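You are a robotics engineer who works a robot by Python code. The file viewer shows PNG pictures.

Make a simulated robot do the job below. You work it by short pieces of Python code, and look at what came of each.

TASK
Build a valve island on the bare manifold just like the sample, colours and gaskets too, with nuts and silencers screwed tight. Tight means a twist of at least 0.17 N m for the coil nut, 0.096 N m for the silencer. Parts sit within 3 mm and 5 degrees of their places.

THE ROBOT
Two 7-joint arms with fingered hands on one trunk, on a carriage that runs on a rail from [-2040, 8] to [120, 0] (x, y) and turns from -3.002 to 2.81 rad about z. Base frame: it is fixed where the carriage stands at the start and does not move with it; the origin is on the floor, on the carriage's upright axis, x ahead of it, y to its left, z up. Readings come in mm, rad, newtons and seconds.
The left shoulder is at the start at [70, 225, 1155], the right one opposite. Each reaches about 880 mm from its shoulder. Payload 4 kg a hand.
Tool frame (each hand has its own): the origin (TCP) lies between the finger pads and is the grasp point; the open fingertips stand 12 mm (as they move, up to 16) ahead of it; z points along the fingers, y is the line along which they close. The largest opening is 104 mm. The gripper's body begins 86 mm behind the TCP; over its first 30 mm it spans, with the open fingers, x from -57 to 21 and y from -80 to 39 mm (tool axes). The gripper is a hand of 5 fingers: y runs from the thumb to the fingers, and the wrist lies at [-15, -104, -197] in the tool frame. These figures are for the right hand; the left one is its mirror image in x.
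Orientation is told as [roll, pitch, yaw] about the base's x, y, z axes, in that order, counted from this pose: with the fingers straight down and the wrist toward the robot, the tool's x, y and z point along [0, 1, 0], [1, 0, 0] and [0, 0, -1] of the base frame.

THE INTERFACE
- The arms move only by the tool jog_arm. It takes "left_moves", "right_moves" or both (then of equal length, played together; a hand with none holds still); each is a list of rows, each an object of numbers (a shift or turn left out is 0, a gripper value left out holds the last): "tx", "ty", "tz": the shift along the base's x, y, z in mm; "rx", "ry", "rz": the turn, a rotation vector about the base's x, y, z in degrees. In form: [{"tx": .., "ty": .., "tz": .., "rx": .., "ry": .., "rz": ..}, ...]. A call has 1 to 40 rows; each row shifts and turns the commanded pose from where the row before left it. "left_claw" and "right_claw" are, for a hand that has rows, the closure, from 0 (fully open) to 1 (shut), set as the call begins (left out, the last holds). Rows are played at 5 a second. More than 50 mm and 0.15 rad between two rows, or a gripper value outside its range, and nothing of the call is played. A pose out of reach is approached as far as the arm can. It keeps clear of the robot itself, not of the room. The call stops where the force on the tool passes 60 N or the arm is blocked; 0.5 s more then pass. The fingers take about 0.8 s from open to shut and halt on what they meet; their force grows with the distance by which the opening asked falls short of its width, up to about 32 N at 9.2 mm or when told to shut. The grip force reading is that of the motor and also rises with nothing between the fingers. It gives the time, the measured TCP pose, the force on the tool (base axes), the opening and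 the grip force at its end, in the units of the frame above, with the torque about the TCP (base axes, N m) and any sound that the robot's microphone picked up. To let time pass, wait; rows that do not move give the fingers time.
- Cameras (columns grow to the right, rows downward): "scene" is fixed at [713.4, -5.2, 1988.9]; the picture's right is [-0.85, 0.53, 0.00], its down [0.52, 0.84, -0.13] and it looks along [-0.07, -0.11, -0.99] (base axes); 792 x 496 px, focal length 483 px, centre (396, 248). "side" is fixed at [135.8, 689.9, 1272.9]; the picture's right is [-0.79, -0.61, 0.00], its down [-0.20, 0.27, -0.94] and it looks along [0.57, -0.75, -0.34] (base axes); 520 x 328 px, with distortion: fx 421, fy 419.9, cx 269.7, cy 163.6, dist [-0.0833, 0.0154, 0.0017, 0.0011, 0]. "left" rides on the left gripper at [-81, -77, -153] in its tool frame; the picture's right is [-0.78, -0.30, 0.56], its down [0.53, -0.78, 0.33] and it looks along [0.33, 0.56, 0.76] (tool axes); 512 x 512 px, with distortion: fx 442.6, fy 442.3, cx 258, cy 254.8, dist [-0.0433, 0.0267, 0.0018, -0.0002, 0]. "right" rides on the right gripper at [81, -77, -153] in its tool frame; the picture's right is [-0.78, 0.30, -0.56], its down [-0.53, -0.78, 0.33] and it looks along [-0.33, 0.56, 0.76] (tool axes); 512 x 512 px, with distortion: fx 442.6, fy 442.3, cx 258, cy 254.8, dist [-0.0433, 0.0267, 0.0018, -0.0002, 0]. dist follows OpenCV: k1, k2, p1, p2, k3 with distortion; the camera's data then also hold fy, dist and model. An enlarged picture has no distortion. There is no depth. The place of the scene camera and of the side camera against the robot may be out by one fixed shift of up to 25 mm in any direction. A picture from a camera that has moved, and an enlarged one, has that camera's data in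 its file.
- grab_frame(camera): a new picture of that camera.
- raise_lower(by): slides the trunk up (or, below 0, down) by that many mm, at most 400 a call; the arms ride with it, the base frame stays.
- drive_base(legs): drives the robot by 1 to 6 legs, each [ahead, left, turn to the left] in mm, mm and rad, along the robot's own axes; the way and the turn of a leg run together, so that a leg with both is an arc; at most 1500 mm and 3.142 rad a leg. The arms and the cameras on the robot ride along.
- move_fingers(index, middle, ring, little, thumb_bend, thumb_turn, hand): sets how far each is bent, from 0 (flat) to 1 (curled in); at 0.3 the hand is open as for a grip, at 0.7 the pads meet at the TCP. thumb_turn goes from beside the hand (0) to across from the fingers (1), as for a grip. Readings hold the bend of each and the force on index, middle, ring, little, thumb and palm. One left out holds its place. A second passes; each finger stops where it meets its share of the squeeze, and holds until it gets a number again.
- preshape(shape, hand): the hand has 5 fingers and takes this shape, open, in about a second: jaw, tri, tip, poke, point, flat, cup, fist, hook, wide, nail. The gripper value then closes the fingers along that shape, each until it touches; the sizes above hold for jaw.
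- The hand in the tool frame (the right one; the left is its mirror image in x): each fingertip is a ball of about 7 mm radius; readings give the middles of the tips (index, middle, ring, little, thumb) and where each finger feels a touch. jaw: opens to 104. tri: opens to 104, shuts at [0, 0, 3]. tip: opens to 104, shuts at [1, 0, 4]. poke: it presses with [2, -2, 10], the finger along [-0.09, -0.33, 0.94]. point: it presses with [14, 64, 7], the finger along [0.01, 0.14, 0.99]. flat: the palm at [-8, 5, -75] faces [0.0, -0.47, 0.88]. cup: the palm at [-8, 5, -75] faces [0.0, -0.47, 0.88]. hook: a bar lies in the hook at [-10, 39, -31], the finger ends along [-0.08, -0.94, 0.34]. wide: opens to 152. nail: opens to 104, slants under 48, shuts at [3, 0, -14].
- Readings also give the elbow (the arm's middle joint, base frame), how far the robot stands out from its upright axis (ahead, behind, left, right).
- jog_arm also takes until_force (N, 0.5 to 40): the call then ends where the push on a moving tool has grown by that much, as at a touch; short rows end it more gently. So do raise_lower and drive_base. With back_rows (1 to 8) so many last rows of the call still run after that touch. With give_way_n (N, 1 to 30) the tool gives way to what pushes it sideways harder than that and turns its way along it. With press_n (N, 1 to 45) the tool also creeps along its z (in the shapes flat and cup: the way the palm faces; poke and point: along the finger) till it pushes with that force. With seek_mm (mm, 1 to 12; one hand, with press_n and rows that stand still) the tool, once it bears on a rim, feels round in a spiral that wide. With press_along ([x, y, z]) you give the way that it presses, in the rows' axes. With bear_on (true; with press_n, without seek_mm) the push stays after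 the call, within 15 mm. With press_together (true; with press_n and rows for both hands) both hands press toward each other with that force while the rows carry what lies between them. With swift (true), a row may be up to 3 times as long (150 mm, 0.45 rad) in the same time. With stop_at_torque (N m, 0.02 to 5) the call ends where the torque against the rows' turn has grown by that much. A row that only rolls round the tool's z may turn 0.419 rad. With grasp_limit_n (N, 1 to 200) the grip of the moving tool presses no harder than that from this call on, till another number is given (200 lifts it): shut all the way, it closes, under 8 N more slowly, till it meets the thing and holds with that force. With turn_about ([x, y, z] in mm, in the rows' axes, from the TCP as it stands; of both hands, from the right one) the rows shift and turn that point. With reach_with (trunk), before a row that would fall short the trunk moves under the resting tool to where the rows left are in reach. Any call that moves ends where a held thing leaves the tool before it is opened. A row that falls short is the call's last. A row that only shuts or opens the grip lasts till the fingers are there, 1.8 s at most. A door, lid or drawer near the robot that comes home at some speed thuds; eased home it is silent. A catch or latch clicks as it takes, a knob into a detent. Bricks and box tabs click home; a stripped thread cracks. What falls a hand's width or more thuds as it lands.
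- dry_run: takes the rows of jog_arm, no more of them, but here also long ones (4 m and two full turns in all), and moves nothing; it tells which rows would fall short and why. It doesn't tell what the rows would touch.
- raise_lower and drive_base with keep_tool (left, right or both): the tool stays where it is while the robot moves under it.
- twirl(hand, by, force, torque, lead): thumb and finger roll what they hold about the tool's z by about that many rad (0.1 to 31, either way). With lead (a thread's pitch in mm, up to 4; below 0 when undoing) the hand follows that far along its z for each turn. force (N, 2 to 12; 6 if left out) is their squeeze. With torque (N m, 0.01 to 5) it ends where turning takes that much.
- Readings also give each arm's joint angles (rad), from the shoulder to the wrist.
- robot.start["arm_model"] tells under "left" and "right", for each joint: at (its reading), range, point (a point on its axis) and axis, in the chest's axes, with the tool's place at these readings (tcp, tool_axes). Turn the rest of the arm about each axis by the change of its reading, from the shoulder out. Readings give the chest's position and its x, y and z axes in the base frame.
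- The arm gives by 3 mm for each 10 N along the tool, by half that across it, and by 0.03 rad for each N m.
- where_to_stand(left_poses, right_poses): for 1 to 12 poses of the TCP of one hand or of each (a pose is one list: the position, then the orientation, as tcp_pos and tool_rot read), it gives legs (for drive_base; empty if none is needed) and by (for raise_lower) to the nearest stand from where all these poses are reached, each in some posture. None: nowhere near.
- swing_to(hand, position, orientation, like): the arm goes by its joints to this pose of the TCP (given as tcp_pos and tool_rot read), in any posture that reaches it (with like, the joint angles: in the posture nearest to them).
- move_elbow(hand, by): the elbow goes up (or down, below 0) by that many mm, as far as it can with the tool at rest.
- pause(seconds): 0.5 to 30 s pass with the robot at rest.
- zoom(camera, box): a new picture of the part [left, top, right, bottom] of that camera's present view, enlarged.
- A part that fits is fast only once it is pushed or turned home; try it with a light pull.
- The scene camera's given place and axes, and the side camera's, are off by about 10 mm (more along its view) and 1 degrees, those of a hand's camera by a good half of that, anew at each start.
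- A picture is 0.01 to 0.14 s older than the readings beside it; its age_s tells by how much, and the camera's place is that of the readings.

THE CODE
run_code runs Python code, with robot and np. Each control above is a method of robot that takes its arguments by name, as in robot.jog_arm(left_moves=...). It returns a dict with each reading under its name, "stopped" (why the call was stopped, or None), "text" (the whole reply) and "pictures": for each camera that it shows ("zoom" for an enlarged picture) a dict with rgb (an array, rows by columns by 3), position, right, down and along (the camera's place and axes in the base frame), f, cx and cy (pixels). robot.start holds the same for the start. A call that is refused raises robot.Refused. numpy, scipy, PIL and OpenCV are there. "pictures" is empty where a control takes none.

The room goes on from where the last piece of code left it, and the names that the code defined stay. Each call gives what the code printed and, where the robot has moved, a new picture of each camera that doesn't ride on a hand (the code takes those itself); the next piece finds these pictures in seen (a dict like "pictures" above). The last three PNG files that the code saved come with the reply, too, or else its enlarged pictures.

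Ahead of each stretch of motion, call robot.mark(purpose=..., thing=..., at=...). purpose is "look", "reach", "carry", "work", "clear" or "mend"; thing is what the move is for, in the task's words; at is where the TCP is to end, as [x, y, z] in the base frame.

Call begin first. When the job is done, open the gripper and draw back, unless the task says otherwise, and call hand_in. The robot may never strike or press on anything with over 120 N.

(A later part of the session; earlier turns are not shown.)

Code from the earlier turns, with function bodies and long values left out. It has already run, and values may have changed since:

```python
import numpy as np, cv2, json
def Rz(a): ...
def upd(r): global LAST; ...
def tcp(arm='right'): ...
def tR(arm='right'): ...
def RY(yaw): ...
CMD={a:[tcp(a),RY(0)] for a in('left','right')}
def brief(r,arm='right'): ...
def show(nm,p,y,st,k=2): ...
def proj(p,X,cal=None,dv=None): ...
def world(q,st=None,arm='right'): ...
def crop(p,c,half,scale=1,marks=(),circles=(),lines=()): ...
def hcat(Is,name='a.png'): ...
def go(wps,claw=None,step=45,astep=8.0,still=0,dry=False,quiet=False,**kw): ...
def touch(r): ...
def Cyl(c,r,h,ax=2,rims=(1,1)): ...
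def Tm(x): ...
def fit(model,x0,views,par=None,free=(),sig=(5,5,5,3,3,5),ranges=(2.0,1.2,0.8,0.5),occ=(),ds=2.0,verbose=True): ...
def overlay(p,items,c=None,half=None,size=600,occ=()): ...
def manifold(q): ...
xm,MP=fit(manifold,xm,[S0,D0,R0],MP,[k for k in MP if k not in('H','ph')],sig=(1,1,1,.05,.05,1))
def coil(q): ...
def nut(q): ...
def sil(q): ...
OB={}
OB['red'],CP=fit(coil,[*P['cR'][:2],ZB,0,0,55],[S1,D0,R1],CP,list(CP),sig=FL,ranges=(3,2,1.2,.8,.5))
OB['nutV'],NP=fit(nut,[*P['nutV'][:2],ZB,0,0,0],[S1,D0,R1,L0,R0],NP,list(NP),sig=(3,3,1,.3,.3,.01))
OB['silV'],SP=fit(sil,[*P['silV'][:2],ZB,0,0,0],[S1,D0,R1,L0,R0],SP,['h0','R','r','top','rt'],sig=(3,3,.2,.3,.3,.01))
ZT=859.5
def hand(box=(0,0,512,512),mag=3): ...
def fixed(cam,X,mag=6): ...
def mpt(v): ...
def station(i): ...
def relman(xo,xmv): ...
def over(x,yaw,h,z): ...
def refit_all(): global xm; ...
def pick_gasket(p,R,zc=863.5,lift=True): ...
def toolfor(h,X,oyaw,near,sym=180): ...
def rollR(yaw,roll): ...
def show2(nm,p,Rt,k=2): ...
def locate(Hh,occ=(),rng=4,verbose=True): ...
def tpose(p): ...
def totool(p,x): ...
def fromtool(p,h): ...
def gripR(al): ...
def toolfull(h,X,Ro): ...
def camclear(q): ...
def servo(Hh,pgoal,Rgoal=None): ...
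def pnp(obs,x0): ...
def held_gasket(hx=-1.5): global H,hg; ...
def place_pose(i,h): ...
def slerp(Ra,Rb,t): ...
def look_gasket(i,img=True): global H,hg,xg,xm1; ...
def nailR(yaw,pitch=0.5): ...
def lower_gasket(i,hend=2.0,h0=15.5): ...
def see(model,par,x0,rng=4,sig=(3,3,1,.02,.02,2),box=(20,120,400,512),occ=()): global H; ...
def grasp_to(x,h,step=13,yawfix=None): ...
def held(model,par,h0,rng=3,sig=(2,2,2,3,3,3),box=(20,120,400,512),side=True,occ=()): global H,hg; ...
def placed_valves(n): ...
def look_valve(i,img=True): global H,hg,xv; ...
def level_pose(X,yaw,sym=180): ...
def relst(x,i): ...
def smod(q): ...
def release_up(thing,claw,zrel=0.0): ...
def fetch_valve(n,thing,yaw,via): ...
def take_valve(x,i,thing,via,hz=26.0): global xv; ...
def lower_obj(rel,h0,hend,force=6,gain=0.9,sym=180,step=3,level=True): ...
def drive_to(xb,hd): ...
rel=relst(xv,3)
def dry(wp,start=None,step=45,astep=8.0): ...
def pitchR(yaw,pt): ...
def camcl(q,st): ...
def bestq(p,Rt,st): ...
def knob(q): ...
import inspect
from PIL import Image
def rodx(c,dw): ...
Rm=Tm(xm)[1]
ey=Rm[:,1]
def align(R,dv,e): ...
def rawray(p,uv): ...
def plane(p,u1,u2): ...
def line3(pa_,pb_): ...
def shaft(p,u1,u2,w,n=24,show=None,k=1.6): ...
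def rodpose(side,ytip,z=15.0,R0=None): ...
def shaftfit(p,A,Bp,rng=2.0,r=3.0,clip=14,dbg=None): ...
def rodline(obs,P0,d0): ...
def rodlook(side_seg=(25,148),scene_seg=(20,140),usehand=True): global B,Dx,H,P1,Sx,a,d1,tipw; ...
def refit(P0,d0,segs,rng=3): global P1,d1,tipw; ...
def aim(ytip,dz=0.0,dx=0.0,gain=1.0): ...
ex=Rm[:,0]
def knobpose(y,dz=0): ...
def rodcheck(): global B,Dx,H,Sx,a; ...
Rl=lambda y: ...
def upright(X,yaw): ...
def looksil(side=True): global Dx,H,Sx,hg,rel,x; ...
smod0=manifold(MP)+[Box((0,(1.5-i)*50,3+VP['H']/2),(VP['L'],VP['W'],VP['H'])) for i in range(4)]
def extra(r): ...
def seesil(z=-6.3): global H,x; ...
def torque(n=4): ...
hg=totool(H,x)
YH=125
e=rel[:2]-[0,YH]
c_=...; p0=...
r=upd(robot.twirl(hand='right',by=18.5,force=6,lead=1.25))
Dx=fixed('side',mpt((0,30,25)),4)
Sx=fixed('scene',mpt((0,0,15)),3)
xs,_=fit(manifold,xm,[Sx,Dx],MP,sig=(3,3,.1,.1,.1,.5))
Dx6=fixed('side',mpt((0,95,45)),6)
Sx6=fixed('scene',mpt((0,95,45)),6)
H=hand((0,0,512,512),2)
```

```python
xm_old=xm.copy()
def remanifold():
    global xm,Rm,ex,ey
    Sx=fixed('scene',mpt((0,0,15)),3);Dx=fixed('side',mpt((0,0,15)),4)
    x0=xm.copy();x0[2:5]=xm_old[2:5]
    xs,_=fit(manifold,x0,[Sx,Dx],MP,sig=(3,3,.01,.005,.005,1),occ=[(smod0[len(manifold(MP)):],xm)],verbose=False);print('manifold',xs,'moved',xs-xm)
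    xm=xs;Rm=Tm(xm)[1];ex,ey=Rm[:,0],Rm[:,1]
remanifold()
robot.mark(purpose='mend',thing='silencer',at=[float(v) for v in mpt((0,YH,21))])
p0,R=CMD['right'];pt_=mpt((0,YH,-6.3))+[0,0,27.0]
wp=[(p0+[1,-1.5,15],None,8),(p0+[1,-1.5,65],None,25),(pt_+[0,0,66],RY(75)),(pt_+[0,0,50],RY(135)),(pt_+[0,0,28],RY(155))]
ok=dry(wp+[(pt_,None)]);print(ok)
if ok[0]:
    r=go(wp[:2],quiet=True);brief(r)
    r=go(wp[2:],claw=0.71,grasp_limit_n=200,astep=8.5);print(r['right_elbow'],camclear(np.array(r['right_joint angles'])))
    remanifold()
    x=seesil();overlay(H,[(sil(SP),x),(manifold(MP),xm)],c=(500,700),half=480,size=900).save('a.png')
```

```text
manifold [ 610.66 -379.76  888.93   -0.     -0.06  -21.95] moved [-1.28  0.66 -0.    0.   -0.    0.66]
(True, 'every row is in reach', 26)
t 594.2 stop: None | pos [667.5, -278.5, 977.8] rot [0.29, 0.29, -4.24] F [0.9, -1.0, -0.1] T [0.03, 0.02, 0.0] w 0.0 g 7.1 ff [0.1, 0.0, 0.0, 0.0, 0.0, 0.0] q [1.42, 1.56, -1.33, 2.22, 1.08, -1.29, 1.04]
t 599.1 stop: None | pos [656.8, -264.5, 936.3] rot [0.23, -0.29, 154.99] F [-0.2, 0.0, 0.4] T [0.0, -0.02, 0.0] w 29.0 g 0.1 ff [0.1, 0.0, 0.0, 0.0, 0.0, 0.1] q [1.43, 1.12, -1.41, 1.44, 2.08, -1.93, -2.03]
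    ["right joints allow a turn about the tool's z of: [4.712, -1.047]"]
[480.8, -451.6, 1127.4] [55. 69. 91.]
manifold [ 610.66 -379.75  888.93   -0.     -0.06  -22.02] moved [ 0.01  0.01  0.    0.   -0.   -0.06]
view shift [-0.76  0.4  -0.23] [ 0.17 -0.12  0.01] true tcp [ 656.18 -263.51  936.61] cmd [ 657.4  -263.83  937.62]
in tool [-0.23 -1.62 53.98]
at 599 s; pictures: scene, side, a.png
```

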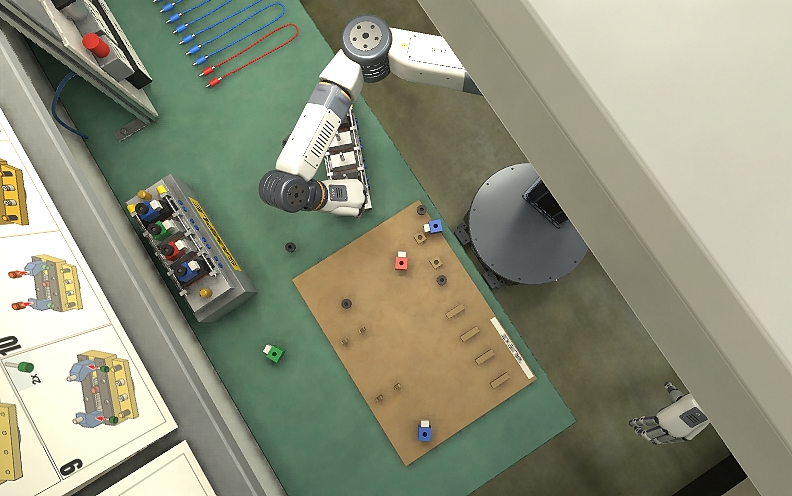

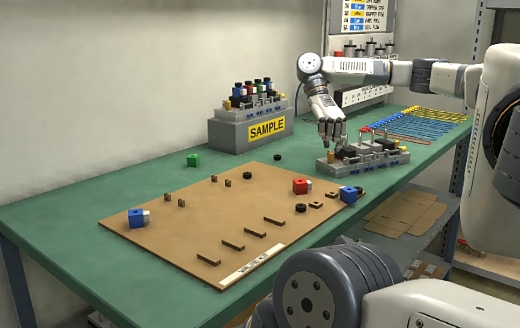

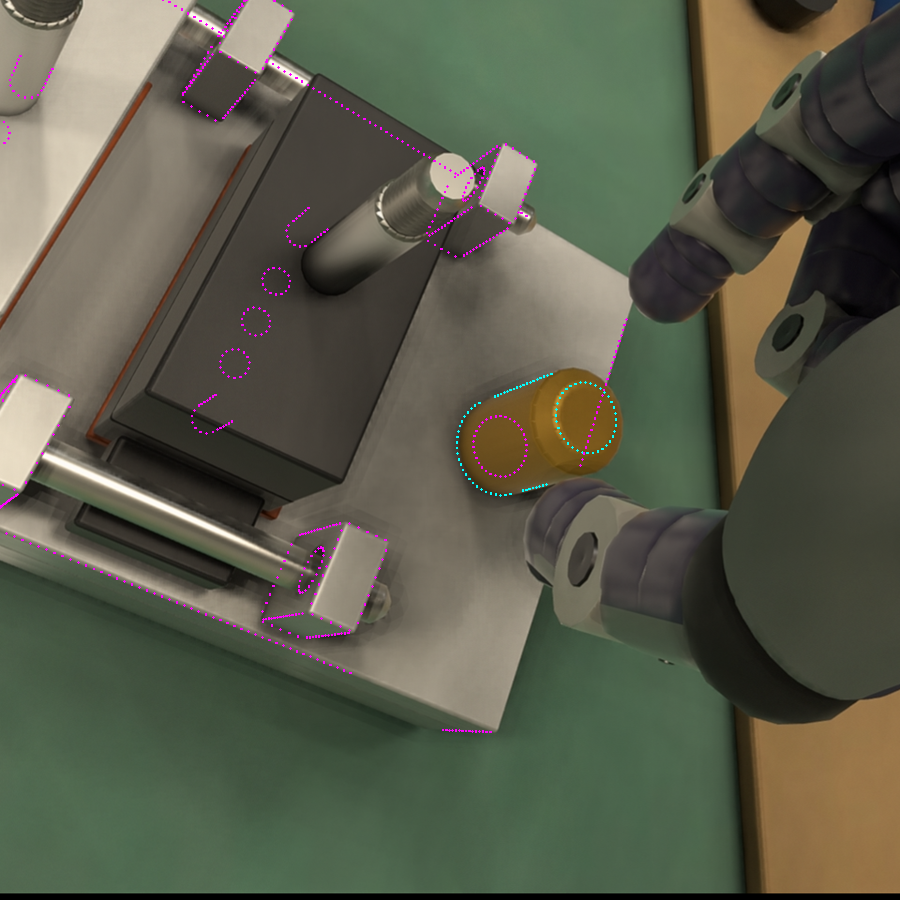

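```python
p0,R=CMD['right'];a,B=tpose(H);d=totool(H,x)[0]-[0.3,-0.6,27.0];tg=p0+R@d-(p0-a)*[.5,.5,0]
r=go([(np.r_[tg[:2],p0[2]-8],None),(tg,None)],step=10,quiet=True)
x=seesil();d=totool(H,x)[0]-[0.3,-0.6,27.0]
robot.mark(purpose='work',thing='silencer',at=[float(v) for v in pt_])
p0,R=CMD['right']
r=go([(p0+R@[d[0],d[1],0],None)],still=3,claw=1.0,grasp_limit_n=28);touch(r)
def twist(deg,tq,n=3,astep=2.0):
    p0,R=CMD['right']
    r=go([(p0,Rz(np.radians(-deg))@R)],astep=astep,stop_at_torque=tq);touch(r);T=[r['right_wrist_torque'][2]]
    if r['stopped']:
        for i in range(n):
            r2=upd(robot.pause(seconds=0.5));T.append(r2['right_wrist_torque'][2])
        print('   torque',T,'mean %.3f'%np.mean(T),r2.get('right_mean force'));extra(r2)
    return r
r=twist(40,0.11)
H=hand((20,120,400,512),3);locate(H);Dx6=fixed('side',mpt((0,YH,15)),6)
x,_=fit(sil,np.r_[mpt((0,YH,-6)),0,0,0],[H,Dx6],SP,sig=(1.5,1.5,2,2,2,.02),occ=[(smod0,xm)]);print(relman(x,xm))
hcat([crop(H,(700,650),250,1.4),crop(Dx6,proj(Dx6,mpt((0,YH,15)))[0],70,5)],'a.png')
```

```text
view shift [-0.52  1.75  0.77] [ 0.48 -0.51 -0.12] true tcp [ 657.21 -263.03  910.53] cmd [ 657.94 -263.62  910.64]
in tool [ 0.84 -0.72 27.9 ]
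t 602.2 stop: None | pos [657.5, -265.7, 909.1] rot [0.23, -0.23, 154.81] F [1.1, 0.7, 0.7] T [0.03, 0.02, 0.01] w 10.3 g 28.1 ff [26.6, 0.1, 0.0, 0.0, 27.3, 0.0] q [1.38, 1.11, -1.42, 1.42, 2.05, -1.88, -2.07]
    ["right joints allow a turn about the tool's z of: [4.712, -1.047]"]
   tips [0.8, 13.0, 4.3] [-7.7, -3.0, -58.4] [1.8, -12.7, 3.4] touch [[1.8, 8.6, 4.2], None, None, None, [0.0, -8.0, 2.8]]
t 605.8 stop: stopped in row 10 (right hand): the torque grew by the amount asked; the commanded pose is now the measured one | pos [656.9, -266.3, 909.2] rot [0.06, -0.06, 137.74] F [0.6, -1.0, 0.4] T [0.01, -0.03, 0.15] w 9.0 g 28.0 ff [27.8, 0.0, 0.0, 0.0, 29.0, 0.0] q [1.34, 1.19, -1.38, 1.47, 2.11, -1.73, -1.85]
    ["right joints allow a turn about the tool's z of: [4.363, -1.396]", 'stopped in row 10 (right hand): the torque grew by the amount asked; the commanded pose is now the measured one']
   tips [1.5, 11.4, 4.3] [-7.2, -1.9, -58.8] [-2.8, -12.7, 2.7] touch [[0.4, 7.5, 3.7], None, None, None, [-2.3, -9.5, 3.0]]
   torque [0.15, 0.13, 0.17, 0.18] mean 0.158 [1.45, 0.75, 0.22]
    []
view shift [-0.84  2.56  0.44] [ 0.14 -0.23  0.11] true tcp [ 656.34 -264.14  909.02] cmd [ 656.9 -266.3  909.2]
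fit [ 657.02 -262.6   882.76    1.95    0.66    0.  ] sd [0.19 0.53 0.18 0.76 0.35 0.02] n [23, 38] inl 0.89 {}
[ -0.95 125.99  -6.16   1.98   0.71  22.02]
at 607 s; pictures: scene, side, a.png
```

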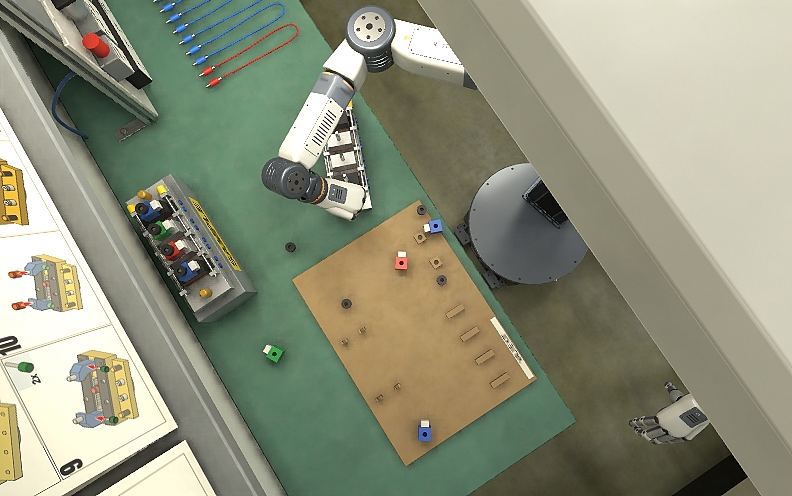

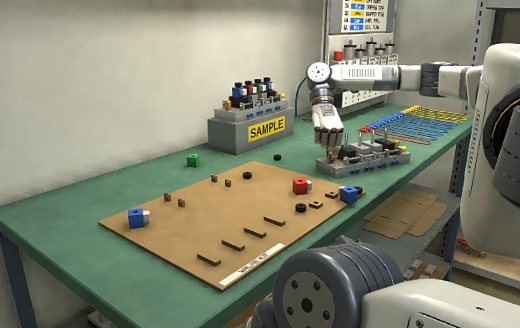

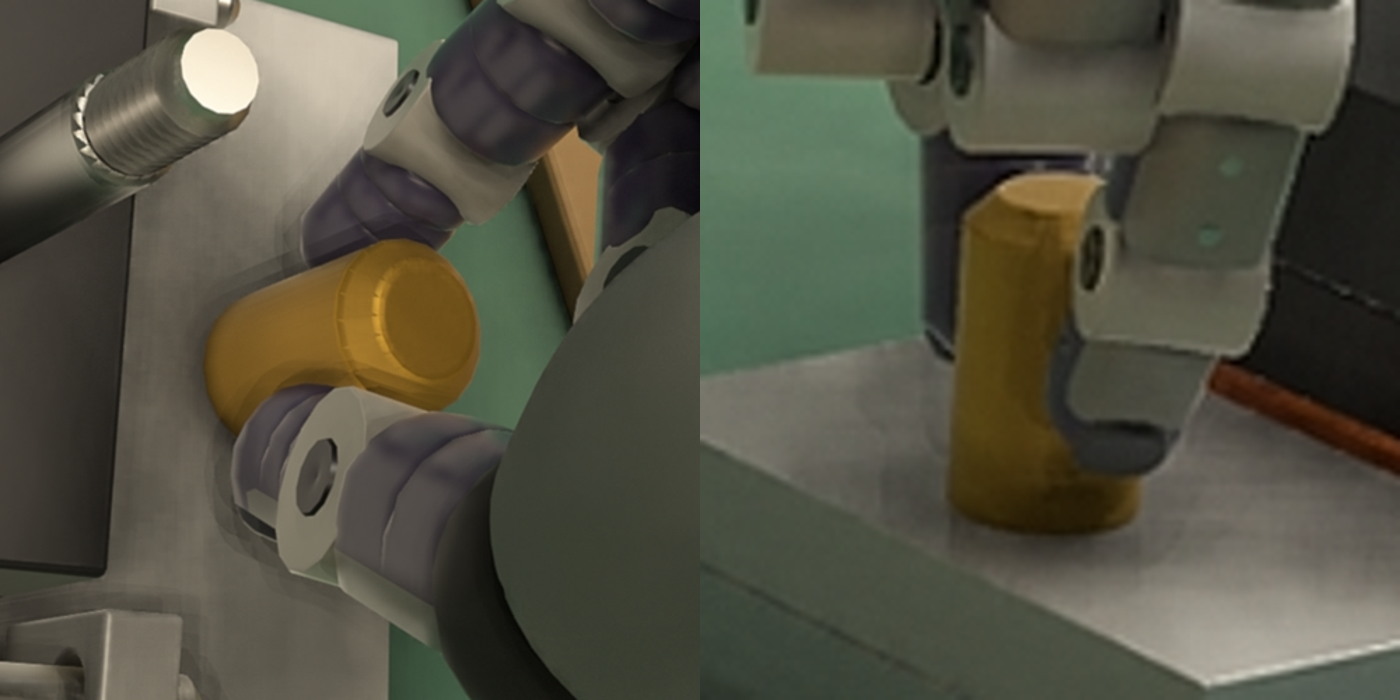

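```python
for hd in(0.41,0.5):
    st=(120,hd,1142);print('heading',hd)
    show('green',OB['green'][:3]+[0,0,26],28.3,st,1);show('  hi',OB['green'][:3]+[0,0,90],28.3,st,1)
    for z in(60,110): show('st3',mpt((0,-25,z)),-112,st,2)
    show('b2',OB['b2'][:3]+[0,0,26],55.8,st,1);show('b2',OB['b2'][:3]+[0,0,26],145.8,st,1)
    for i in(0,3):
        for z in(60,110): show('st%d'%(i+1),mpt((0,(1.5-i)*50,z)),-22,st,1)
    show('red',OB['red'][:3]+[0,0,26],143.6,st,1);show('st2',mpt((0,25,110)),68,st,1)
    show('b1',OB['b1'][:3]+[0,0,26],157.7,st,1)
    for k,y in(('nutG',60),('nutV',60),('nutM',110),('nutE',130)): show(k,OB[k][:3]+[0,0,12],y,st,1)
```

```text
heading 0.41
green   28   0.64 [ 1.17  0.5  -0.5   0.67  0.8  -1.12 -0.22] [ 598. -208. 1040.]
   hi   28   0.67 [ 1.28  0.53 -0.57  0.7   0.84 -1.22 -0.18] [ 605. -213. 1072.]
  st3 -112   0.32 [ 0.02  2.19 -0.49  2.07  1.66 -1.49  2.68] [ 400. -432. 1332.]
  st3 -112   0.32 [ 0.15  2.06 -0.51  2.07  1.58 -1.64  2.68] [ 391. -460. 1294.]
  st3 -112   0.30 [ 0.11  2.27 -0.47  2.05  1.74 -1.56  2.59] [ 376. -425. 1354.]
  st3 -112   0.29 [ 0.22  2.14 -0.46  2.05  1.66 -1.71  2.61] [ 372. -454. 1316.]
   b2   55   0.68 [ 1.47  0.28 -1.54  1.04  1.33 -0.89  0.25] [ 607. -116. 1108.]
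b2 145.8 none
  st1  -22   0.13 [ 0.12  2.4  -0.69  2.38  0.93 -0.64  1.91] [ 357. -403. 1384.]
  st1  -22   0.15 [ 0.36  2.37 -0.66  2.36  1.24 -0.78  1.56] [ 308. -431. 1368.]
  st4  -22   0.21 [ 1.55  2.35 -1.55  2.25  1.14 -1.09  0.81] [ 169. -503. 1147.]
  st4  -22   0.26 [ 2.18  2.3  -1.6   2.24  1.1  -1.64  0.58] [ 221. -492. 1020.]
  red  143   0.63 [ 1.66  1.13 -1.83  1.73  2.24 -1.38 -1.63] [ 543. -387. 1151.]
  st2   68   0.56 [ 1.6   2.01 -1.43  1.85  2.12 -1.35 -0.95] [ 285. -519. 1141.]
   b1  157   0.38 [ 1.46  1.31 -1.61  2.13  2.12 -1.45 -1.59] [ 501. -432. 1129.]
 nutG   60   0.90 [ 1.07  1.33 -1.15  1.26  1.97 -1.02 -0.89] [ 488. -440. 1102.]
 nutV   60   0.89 [ 1.21  1.16 -1.28  1.62  1.57 -0.9  -0.25] [ 529. -399. 1093.]
 nutM  110   0.43 [ 1.83  1.11 -2.09  2.08  2.01 -0.76 -0.83] [ 542. -386. 1175.]
 nutE  130   0.33 [-0.29  2.04 -0.23  2.18  2.52 -0.87 -1.83] [ 452. -435. 1278.]
heading 0.5
green   28   0.80 [ 1.06  0.64 -0.42  0.83  0.8  -1.17 -0.17] [ 604. -217. 1022.]
   hi   28   0.82 [ 1.59  0.86 -1.58  0.86  1.57 -0.93  0.01] [ 615. -264. 1145.]
  st3 -112   0.34 [ 0.28  2.18 -0.76  2.1   1.61 -1.52  2.66] [ 394. -433. 1323.]
  st3 -112   0.33 [ 0.48  2.08 -0.83  2.1   1.53 -1.68  2.66] [ 384. -459. 1284.]
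  st3 -112   0.30 [ 0.34  2.26 -0.7   2.08  1.69 -1.6   2.57] [ 371. -427. 1343.]
  st3 -112   0.26 [ 0.5   2.15 -0.74  2.08  1.61 -1.75  2.58] [ 366. -454. 1304.]
   b2   55   0.84 [ 1.47  0.44 -1.55  1.17  1.29 -0.9   0.33] [ 626. -125. 1110.]
b2 145.8 none
  st1  -22   0.11 [ 0.34  2.4  -0.92  2.41  0.92 -0.67  1.82] [ 345. -409. 1372.]
  st1  -22   0.12 [ 0.59  2.4  -0.88  2.39  1.24 -0.82  1.48] [ 297. -434. 1350.]
  st4  -22   0.06 [ 1.64  2.5  -1.57  2.25  1.16 -1.12  0.7 ] [ 165. -481. 1124.]
  st4  -22   0.14 [ 2.2   2.43 -1.51  2.23  1.1  -1.68  0.49] [ 230. -468. 1000.]
  red  143   0.62 [ 1.65  1.28 -1.82  1.8   2.21 -1.38 -1.61] [ 544. -390. 1147.]
  st2   68   0.43 [ 1.93  2.13 -1.55  1.86  2.   -1.54 -0.89] [ 297. -499. 1084.]
   b1  157   0.32 [ 1.07  1.45 -1.22  2.19  2.09 -1.47 -1.58] [ 498. -432. 1120.]
 nutG   60   0.91 [ 0.48  1.43 -0.54  1.31  1.95 -1.03 -0.89] [ 487. -438. 1098.]
 nutV   60   0.83 [ 1.44  1.32 -1.6   1.69  1.67 -0.78 -0.25] [ 535. -400. 1128.]
 nutM  110   0.36 [ 1.89  1.27 -2.16  2.15  1.97 -0.77 -0.81] [ 544. -389. 1169.]
 nutE  130   0.29 [ 0.08  1.99 -0.61  2.23  2.46 -0.9  -1.81] [ 446. -437. 1271.]
at 607 s; pictures: none, as the robot has not moved
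```

```python
HD=0.35;st=(120,HD,1142);show('green',OB['green'][:3]+[0,0,26],28.3,st,1);show('  hi',OB['green'][:3]+[0,0,110],28.3,st,1)
p0,R=CMD['right']
robot.mark(purpose='clear',thing='silencer',at=[float(v) for v in p0+[0,0,70]])
r=go([],still=2,claw=0.70,grasp_limit_n=200,quiet=True)
r=go([(p0+[0,0,25],None,13),(p0+ey*20+[10,0,75],RY(125),30)],quiet=True)
hc=np.array([0.3,-0.7,3.5]);CZ=22.0
xg=OB['green'].copy();xg[2]=ZT;xg[3:5]=0;YG=xg[5]-90;pg=xg[:3]+[0,0,CZ]-RY(YG)@hc
robot.mark(purpose='reach',thing='green coil',at=[float(v) for v in pg])
drive_to(120,HD)
wp=[(np.array([860,-110,965.]),RY(65)),(pg+[-10,-3,55],RY(YG+4)),(pg+[0,0,28],RY(YG),15)]
ok=dry(wp+[(pg,None)]);print(ok)
if ok[0]:
    r=go(wp,claw=0.58,astep=8.5);touch(r);print(r['right_elbow'])
    x=see(coil,CP,xg,rng=4,sig=(3,3,.03,.02,.02,2))
    overlay(H,[(coil(CP),x)],half=260,size=800).save('a.png')
```

```text
green   28   0.49 [ 1.25  0.39 -0.54  0.53  0.8  -1.07 -0.27] [ 593. -196. 1058.]
   hi   28   0.52 [ 1.38  0.42 -0.63  0.56  0.86 -1.2  -0.22] [ 601. -202. 1100.]
stand [ 120.3     0.35 1147.2 ] None
[ 696.92 -192.09  984.2 ] [ 695.3 -189.9  984.4]
(True, 'every row is in reach', 17)
t 614.5 stop: None | pos [989.0, -64.1, 913.0] rot [0.17, 0.0, 28.42] F [-0.5, 0.2, 0.0] T [-0.05, 0.01, 0.03] w 42.6 g 0.0 ff [0.2, 0.0, 0.0, 0.0, 0.1, 0.0] q [1.48, 0.53, -1.48, 0.56, 1.58, -0.89, -0.15]
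    ["right joints allow a turn about the tool's z of: [1.047, -0.175]"]
   tips [-0.1, 28.9, 5.3] [-9.0, -2.9, -46.4] [0.6, -29.1, 3.1] touch None
[600.6, -231.5, 1125.0]
seen [988.99 -63.83 858.41   0.     0.   118.4 ] vs [-1.05  0.79 -1.09  0.    0.    0.08] in tool [-1.59 -0.49 53.37]
at 615 s; pictures: scene, side, a.png
```

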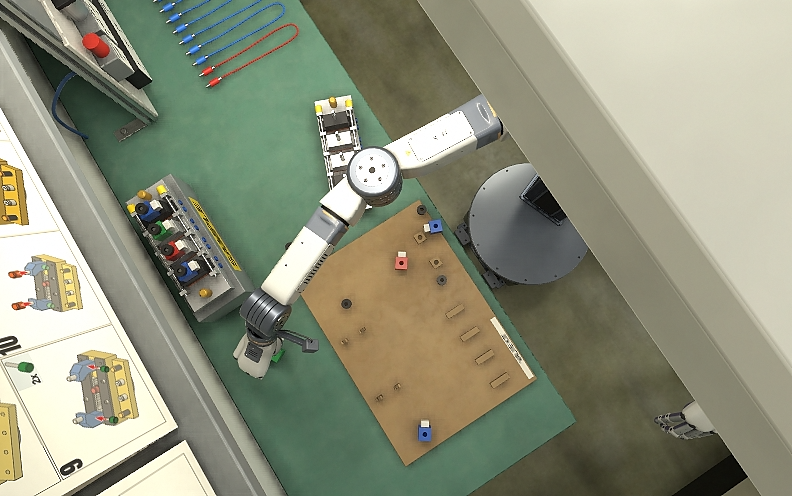

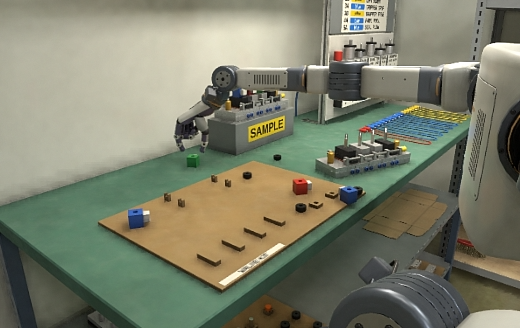

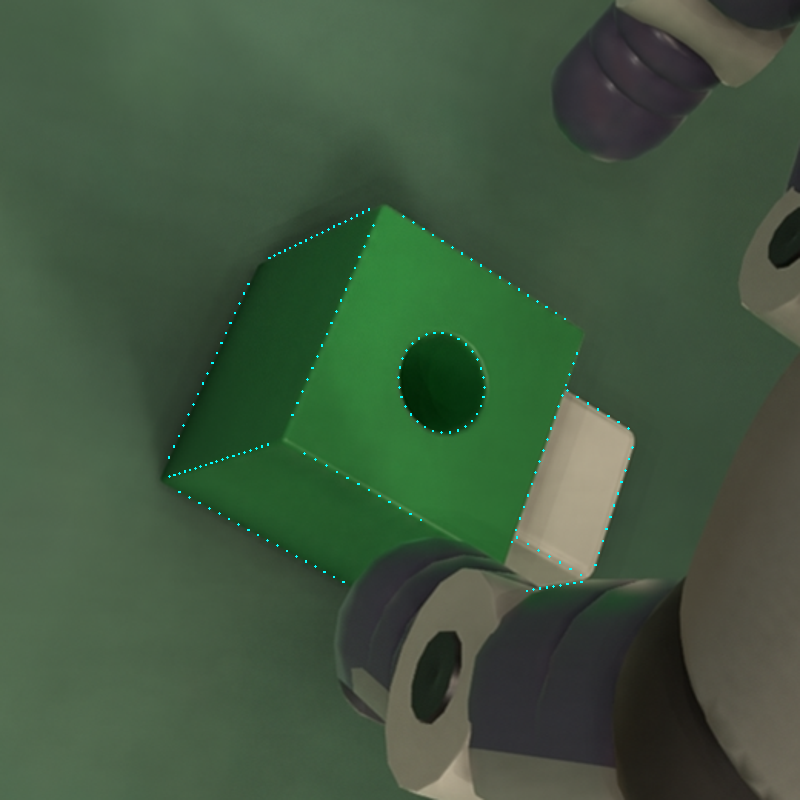

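```python
def pickround(x,model,par,htool,limit,z0,rng=3,sig=(3,3,.3,.02,.02,2)):
    """from the hover: down round the thing, centre, shut"""
    global hg
    p0,R=CMD['right'];a,B=tpose(H);d=totool(H,x)[0]-htool;tg=p0+R@d-(p0-a)*[.5,.5,0]
    r=go([(np.r_[tg[:2],p0[2]-8],None),(tg,None)],step=10,until_force=6,quiet=True)
    if r['stopped']: brief(r);return None
    x=see(model,par,x,rng=rng,sig=sig);d=totool(H,x)[0]-htool;p0,R=CMD['right']
    if np.abs(d[:2]).max()>1.2: r=go([(p0+R@[d[0],d[1],0],None)],quiet=True)
    r=go([],still=3 if limit>=8 else 4,claw=1.0,grasp_limit_n=limit);touch(r)
    hg=(np.array(htool,float),totool(H,x)[1]);return r
r=pickround(x,coil,CP,hc+[2.7,0,CZ],14,ZT)
if r and min(r['right_finger forces'][0],r['right_finger forces'][4])>5:
    robot.mark(purpose='carry',thing='green coil',at=[float(v) for v in mpt((0,-25,60))])
    p0,R=CMD['right'];r=go([(p0+[0,0,12],None,6),(p0+[-20,-5,60],None,26)],quiet=True)
    x=held(coil,CP,hg);print(hg[1]);overlay(H,[(coil(CP),x)],half=260,size=800).save('a.png')
```

```text
seen [989.51 -65.83 858.4    0.     0.   118.14] vs [ 0.52 -2.   -0.    0.    0.   -0.26] in tool [ 1.   -0.62 26.31]
t 618.7 stop: None | pos [991.3, -68.6, 884.5] rot [0.11, -0.06, 28.36] F [0.3, 1.0, -0.9] T [-0.02, 0.0, 0.03] w 22.2 g 13.8 ff [13.7, 0.0, 0.0, 0.0, 13.7, 0.1] q [1.44, 0.5, -1.45, 0.49, 1.59, -0.86, -0.21]
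    ["right joints allow a turn about the tool's z of: [1.047, 0.0]"]
   tips [-0.2, 18.4, 4.0] [-9.6, -3.7, -56.6] [-0.1, -19.2, 3.8] touch [[-0.3, 14.0, 4.0], None, None, None, [0.1, -13.7, 3.1]]
held [968.13 -72.31 919.88  -0.03   0.04 117.7 ] in tool [ 2.88 -0.4  25.81]
[[ 1.    0.01  0.  ]
 [ 0.01 -1.    0.  ]
 [ 0.   -0.   -1.  ]]
at 620 s; pictures: scene, side, a.png
```

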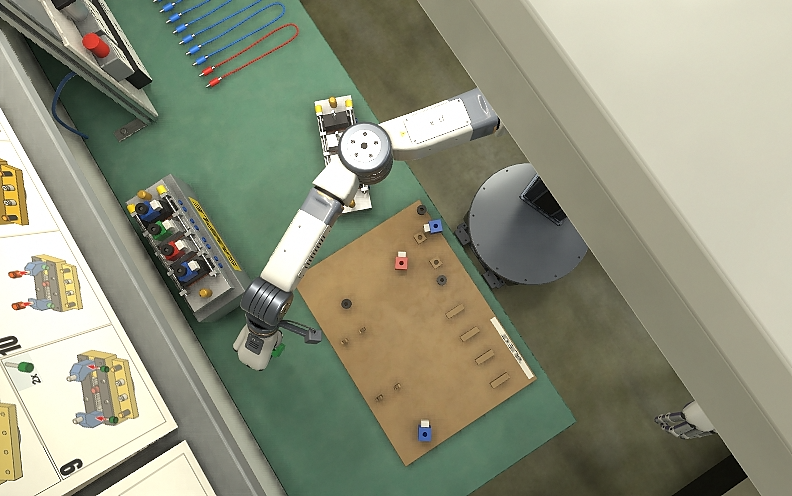

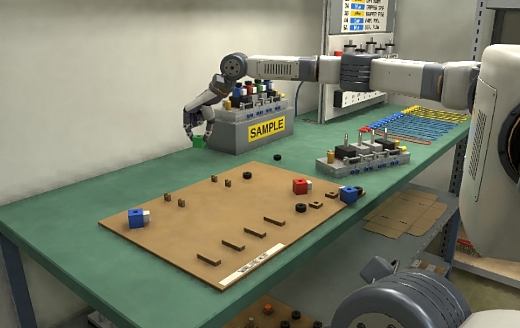

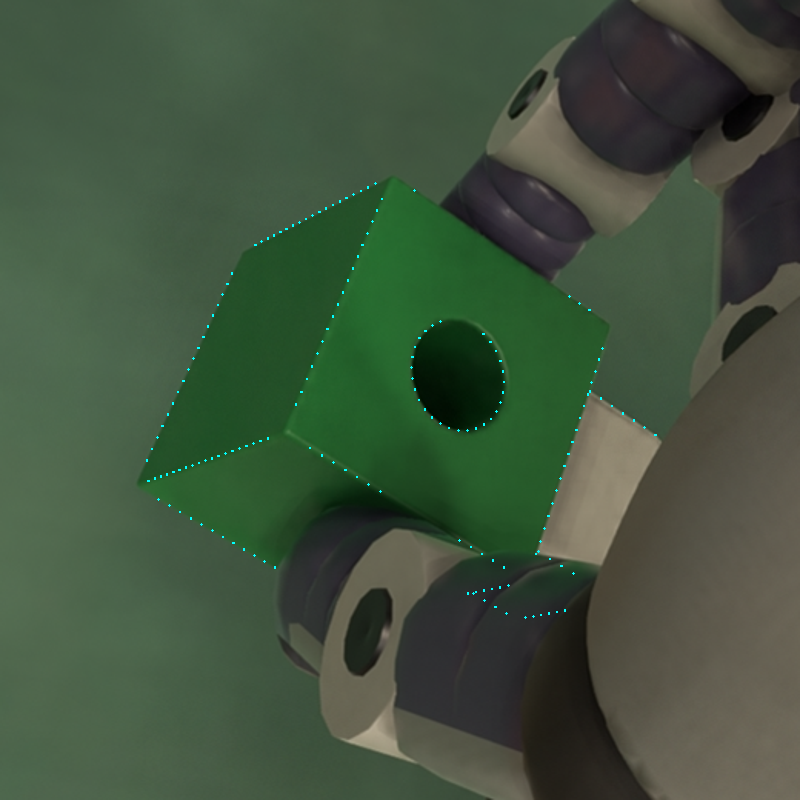

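```python
def stY(i): return (1.5-i)*50
def lookcoil(i,show=True):
    global H,hg,x,rel,Dx
    H=hand((20,120,400,512),3);locate(H,occ=[(coil(CP),fromtool(H,hg)),(smod0[len(manifold(MP)):],xm)]+PLACED,verbose=False);x=fromtool(H,hg);Dx=fixed('side',x[:3],6)
    x,_=fit(coil,x,[H,Dx],CP,sig=(1.5,1.5,1,2,2,2),occ=PLACED,verbose=False);hg=totool(H,x);rel=relst(x,i);print('rel',rel,'in tool',hg[0],'shift',H['dv'][:3])
    stem=[Cyl((0,stY(i),35),4.5,28),Cyl((0,stY(i),63),4,12)]
    if show: hcat([overlay(H,[(coil(CP),x),(stem,xm)],c=proj(H,x[:3]+[0,0,10])[0],half=300,size=800),overlay(Dx,[(coil(CP),x),(stem,xm)],c=proj(Dx,x[:3]+[0,0,5])[0],half=90,size=800)],'a.png')
PLACED=[];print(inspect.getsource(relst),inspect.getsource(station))
I=2;pc_,Rc_=level_pose(mpt((0,stY(I),82)),xm[5],360)
p0,R=CMD['right']
wp=[(np.array([830,-170,990.]),RY(-15)),(pc_+[60,35,18],RY(-85)),(pc_+[0,0,14],Rc_,25),(pc_,Rc_,14)]
ok=dry(wp+[(pc_-[0,0,47],None)]);print(ok)
if ok[0]:
    r=go(wp,astep=7);touch(r);print(r['right_elbow'],camclear(np.array(r['right_joint angles'])));lookcoil(I)
```

```text
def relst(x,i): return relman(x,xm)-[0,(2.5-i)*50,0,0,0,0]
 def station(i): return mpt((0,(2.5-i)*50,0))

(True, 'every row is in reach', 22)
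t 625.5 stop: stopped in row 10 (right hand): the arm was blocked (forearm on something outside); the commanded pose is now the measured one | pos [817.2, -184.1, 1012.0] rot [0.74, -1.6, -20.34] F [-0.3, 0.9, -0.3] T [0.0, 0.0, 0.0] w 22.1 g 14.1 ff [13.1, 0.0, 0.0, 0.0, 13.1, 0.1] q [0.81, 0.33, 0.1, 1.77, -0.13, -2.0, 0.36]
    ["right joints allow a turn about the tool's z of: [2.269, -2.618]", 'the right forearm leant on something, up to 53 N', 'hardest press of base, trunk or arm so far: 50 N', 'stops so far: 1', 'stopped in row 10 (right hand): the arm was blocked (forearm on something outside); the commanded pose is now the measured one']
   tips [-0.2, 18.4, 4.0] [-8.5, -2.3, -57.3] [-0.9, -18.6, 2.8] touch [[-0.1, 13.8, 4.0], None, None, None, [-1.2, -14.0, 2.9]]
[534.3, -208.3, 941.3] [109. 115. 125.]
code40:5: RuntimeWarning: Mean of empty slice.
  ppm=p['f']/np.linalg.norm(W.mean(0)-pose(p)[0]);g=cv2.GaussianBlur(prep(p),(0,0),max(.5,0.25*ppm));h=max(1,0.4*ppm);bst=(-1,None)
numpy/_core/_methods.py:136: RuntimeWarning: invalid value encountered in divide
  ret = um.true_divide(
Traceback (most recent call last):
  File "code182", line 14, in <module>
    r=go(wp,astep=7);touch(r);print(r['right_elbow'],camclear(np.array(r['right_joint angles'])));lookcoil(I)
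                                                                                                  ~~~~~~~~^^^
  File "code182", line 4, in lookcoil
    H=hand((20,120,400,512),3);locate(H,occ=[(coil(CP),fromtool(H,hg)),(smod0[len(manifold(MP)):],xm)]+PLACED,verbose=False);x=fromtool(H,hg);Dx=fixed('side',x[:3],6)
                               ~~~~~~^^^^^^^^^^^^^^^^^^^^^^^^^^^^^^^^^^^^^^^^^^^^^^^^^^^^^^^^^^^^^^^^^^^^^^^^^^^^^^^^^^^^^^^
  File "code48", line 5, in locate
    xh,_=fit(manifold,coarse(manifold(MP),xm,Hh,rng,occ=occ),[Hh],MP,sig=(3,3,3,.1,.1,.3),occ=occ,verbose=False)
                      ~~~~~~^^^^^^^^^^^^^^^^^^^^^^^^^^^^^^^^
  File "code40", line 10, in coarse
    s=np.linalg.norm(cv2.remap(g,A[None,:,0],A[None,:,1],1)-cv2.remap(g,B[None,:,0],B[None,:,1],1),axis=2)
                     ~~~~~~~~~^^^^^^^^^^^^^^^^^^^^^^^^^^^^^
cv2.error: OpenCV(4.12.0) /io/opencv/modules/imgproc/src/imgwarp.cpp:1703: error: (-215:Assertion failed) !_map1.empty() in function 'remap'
at 625 s; hardest press of base, trunk or arm so far: 50 N; pictures: scene, side, 2074_zoom.png, 2075_zoom.png, 2076_zoom.png
```

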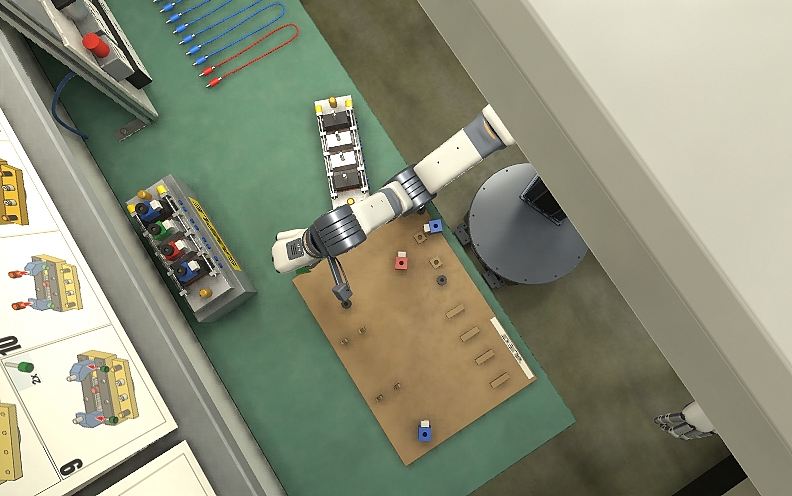

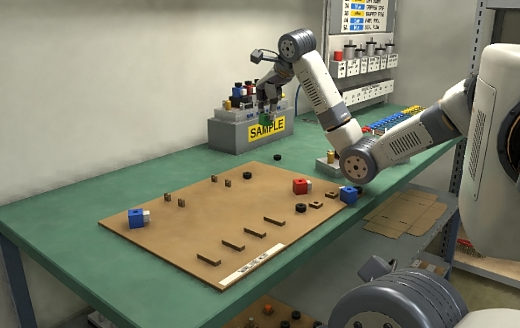

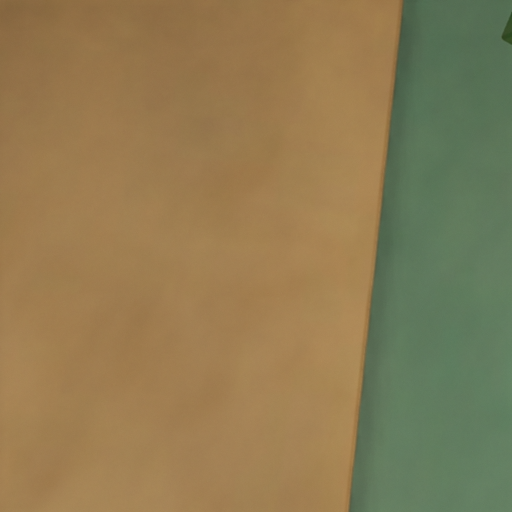

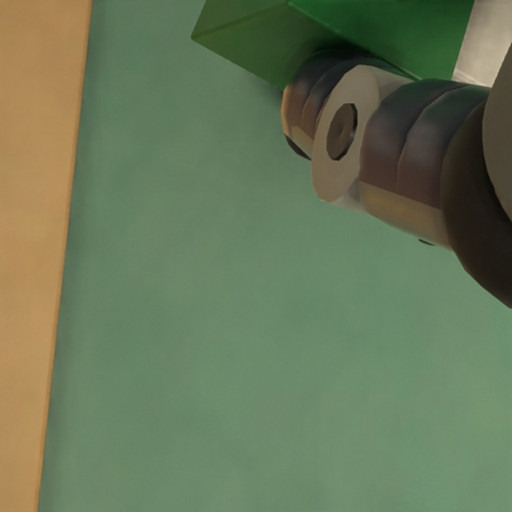

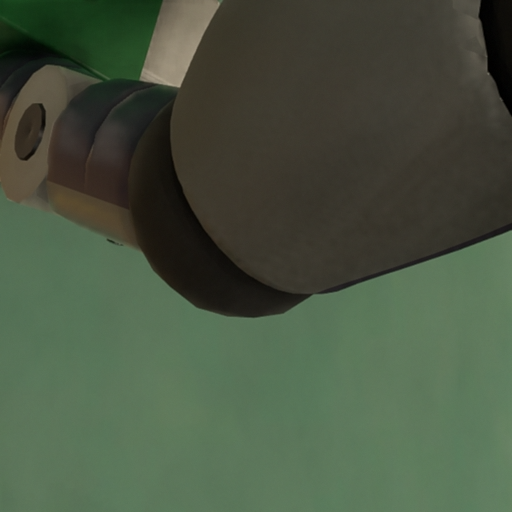

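```python
Dx=fixed('side',np.array([540,-190,890.]),5);Sx=fixed('scene',np.array([540,-170,880.]),5)
Image.fromarray(Dx['rgb']).resize((1040,656),Image.BICUBIC).save('a.png');Image.fromarray(Sx['rgb']).resize((1188,744),Image.BICUBIC).save('b.png')
q=np.array(r['right_joint angles']);print(world(q)[2].round())
```

```text
[[ 239. -122. 1147.]
 [ 263. -187. 1147.]
 [ 340. -194. 1081.]
 [ 533. -207.  941.]
 [ 601. -193. 1019.]
 [ 708. -162. 1206.]
 [ 740. -173. 1163.]]
at 625 s; hardest press of base, trunk or arm so far: 50 N; pictures: a.png, b.png
```

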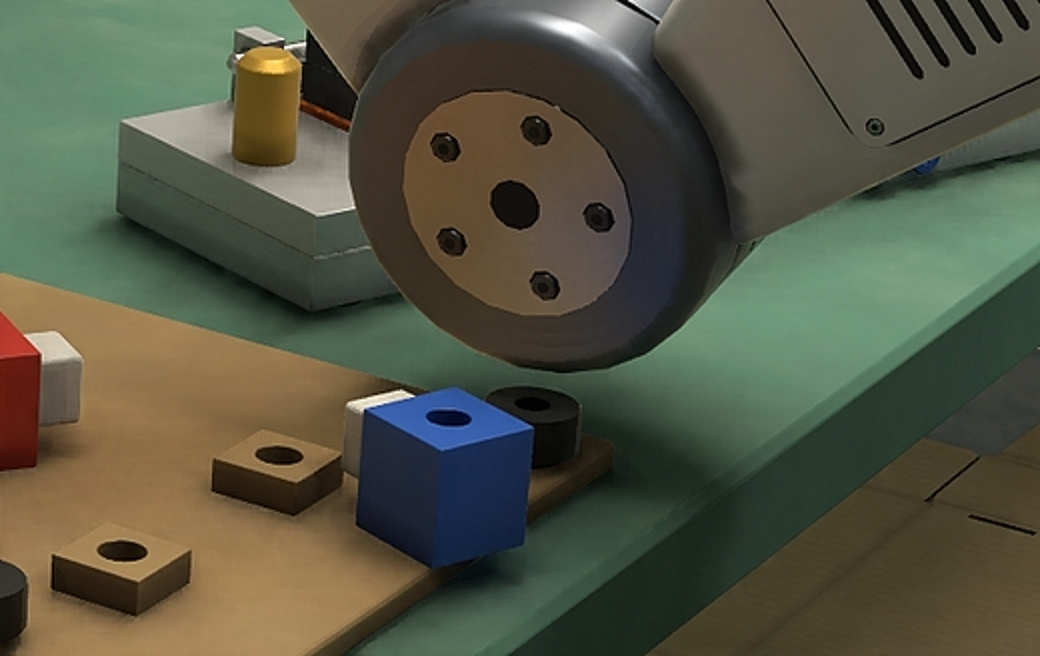

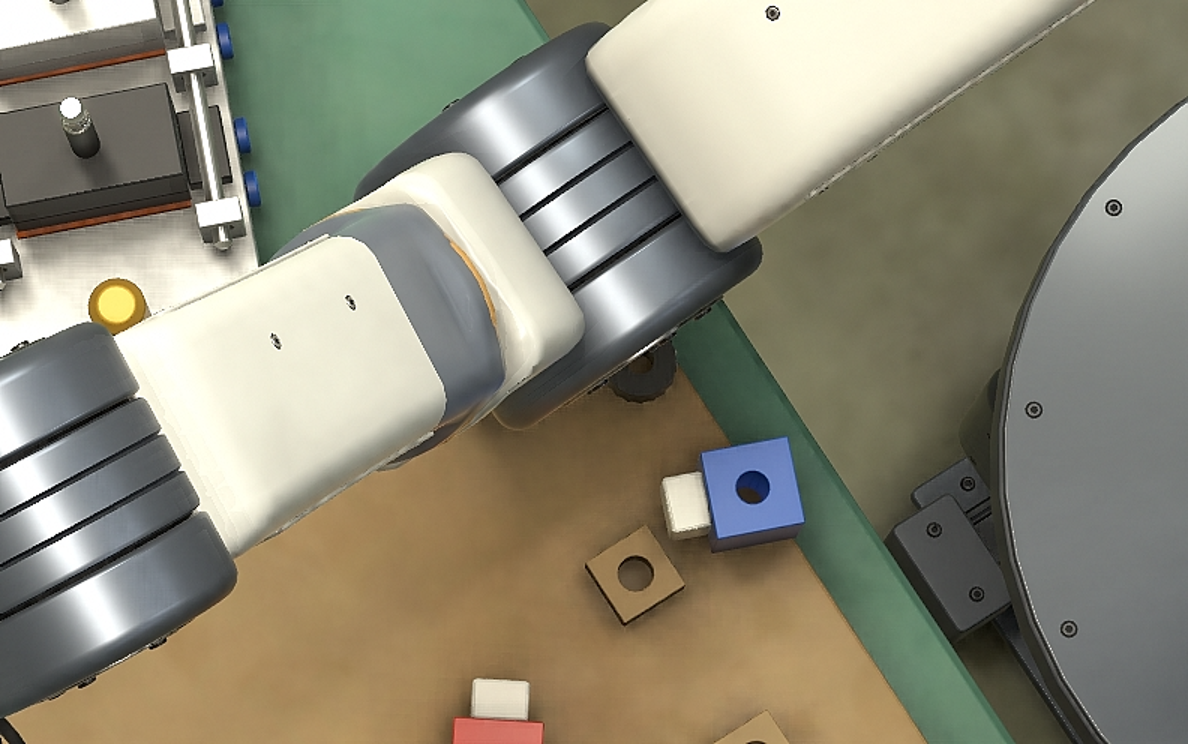

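```python
robot.mark(purpose='mend',thing='green coil',at=[float(v) for v in tcp()])
r=upd(robot.move_elbow(hand='right',by=250));brief(r);extra(r);print(r['right_elbow'])
CMD['right']=[tcp(),tR()]
Sx=fixed('scene',np.array([540,-150,880.]),6);Dx=fixed('side',np.array([540,-150,880.]),6)
for k,m,P in(('nutE',nut,NP),('b1',coil,CP)):
    x_,_=fit(m,OB[k],[Sx,Dx],P,sig=(3,3,.3,.3,.3,3 if k=='b1' else .02),verbose=False);print(k,x_-OB[k]);OB[k]=x_
remanifold()
hcat([crop(Dx,proj(Dx,OB['nutE'][:3])[0],100,4),crop(Sx,proj(Sx,OB['nutE'][:3])[0],100,4)],'a.png')
```

```text
t 628.4 stop: None | pos [817.9, -183.6, 1012.1] rot [0.63, -1.43, -20.51] F [0.2, 0.2, -1.5] T [-0.03, 0.01, 0.0] w 22.1 g 14.1 ff [12.9, 0.0, 0.0, 0.1, 12.9, 0.1] q [1.83, 1.13, -1.74, 1.77, 1.04, -1.45, 1.36]
    ['hardest press of base, trunk or arm so far: 50 N', 'stops so far: 1']
[514.2, -415.2, 1190.5]
nutE [ 1.56 -2.45 -0.14  0.34 -0.05 -0.  ]
b1 [-0.01 -0.06 -0.06  0.01  0.01  0.01]
manifold [ 610.71 -379.73  888.93   -0.     -0.06  -21.94] moved [ 0.05  0.02 -0.    0.   -0.    0.08]
at 628 s; hardest press of base, trunk or arm so far: 50 N; pictures: scene, side, a.png
```

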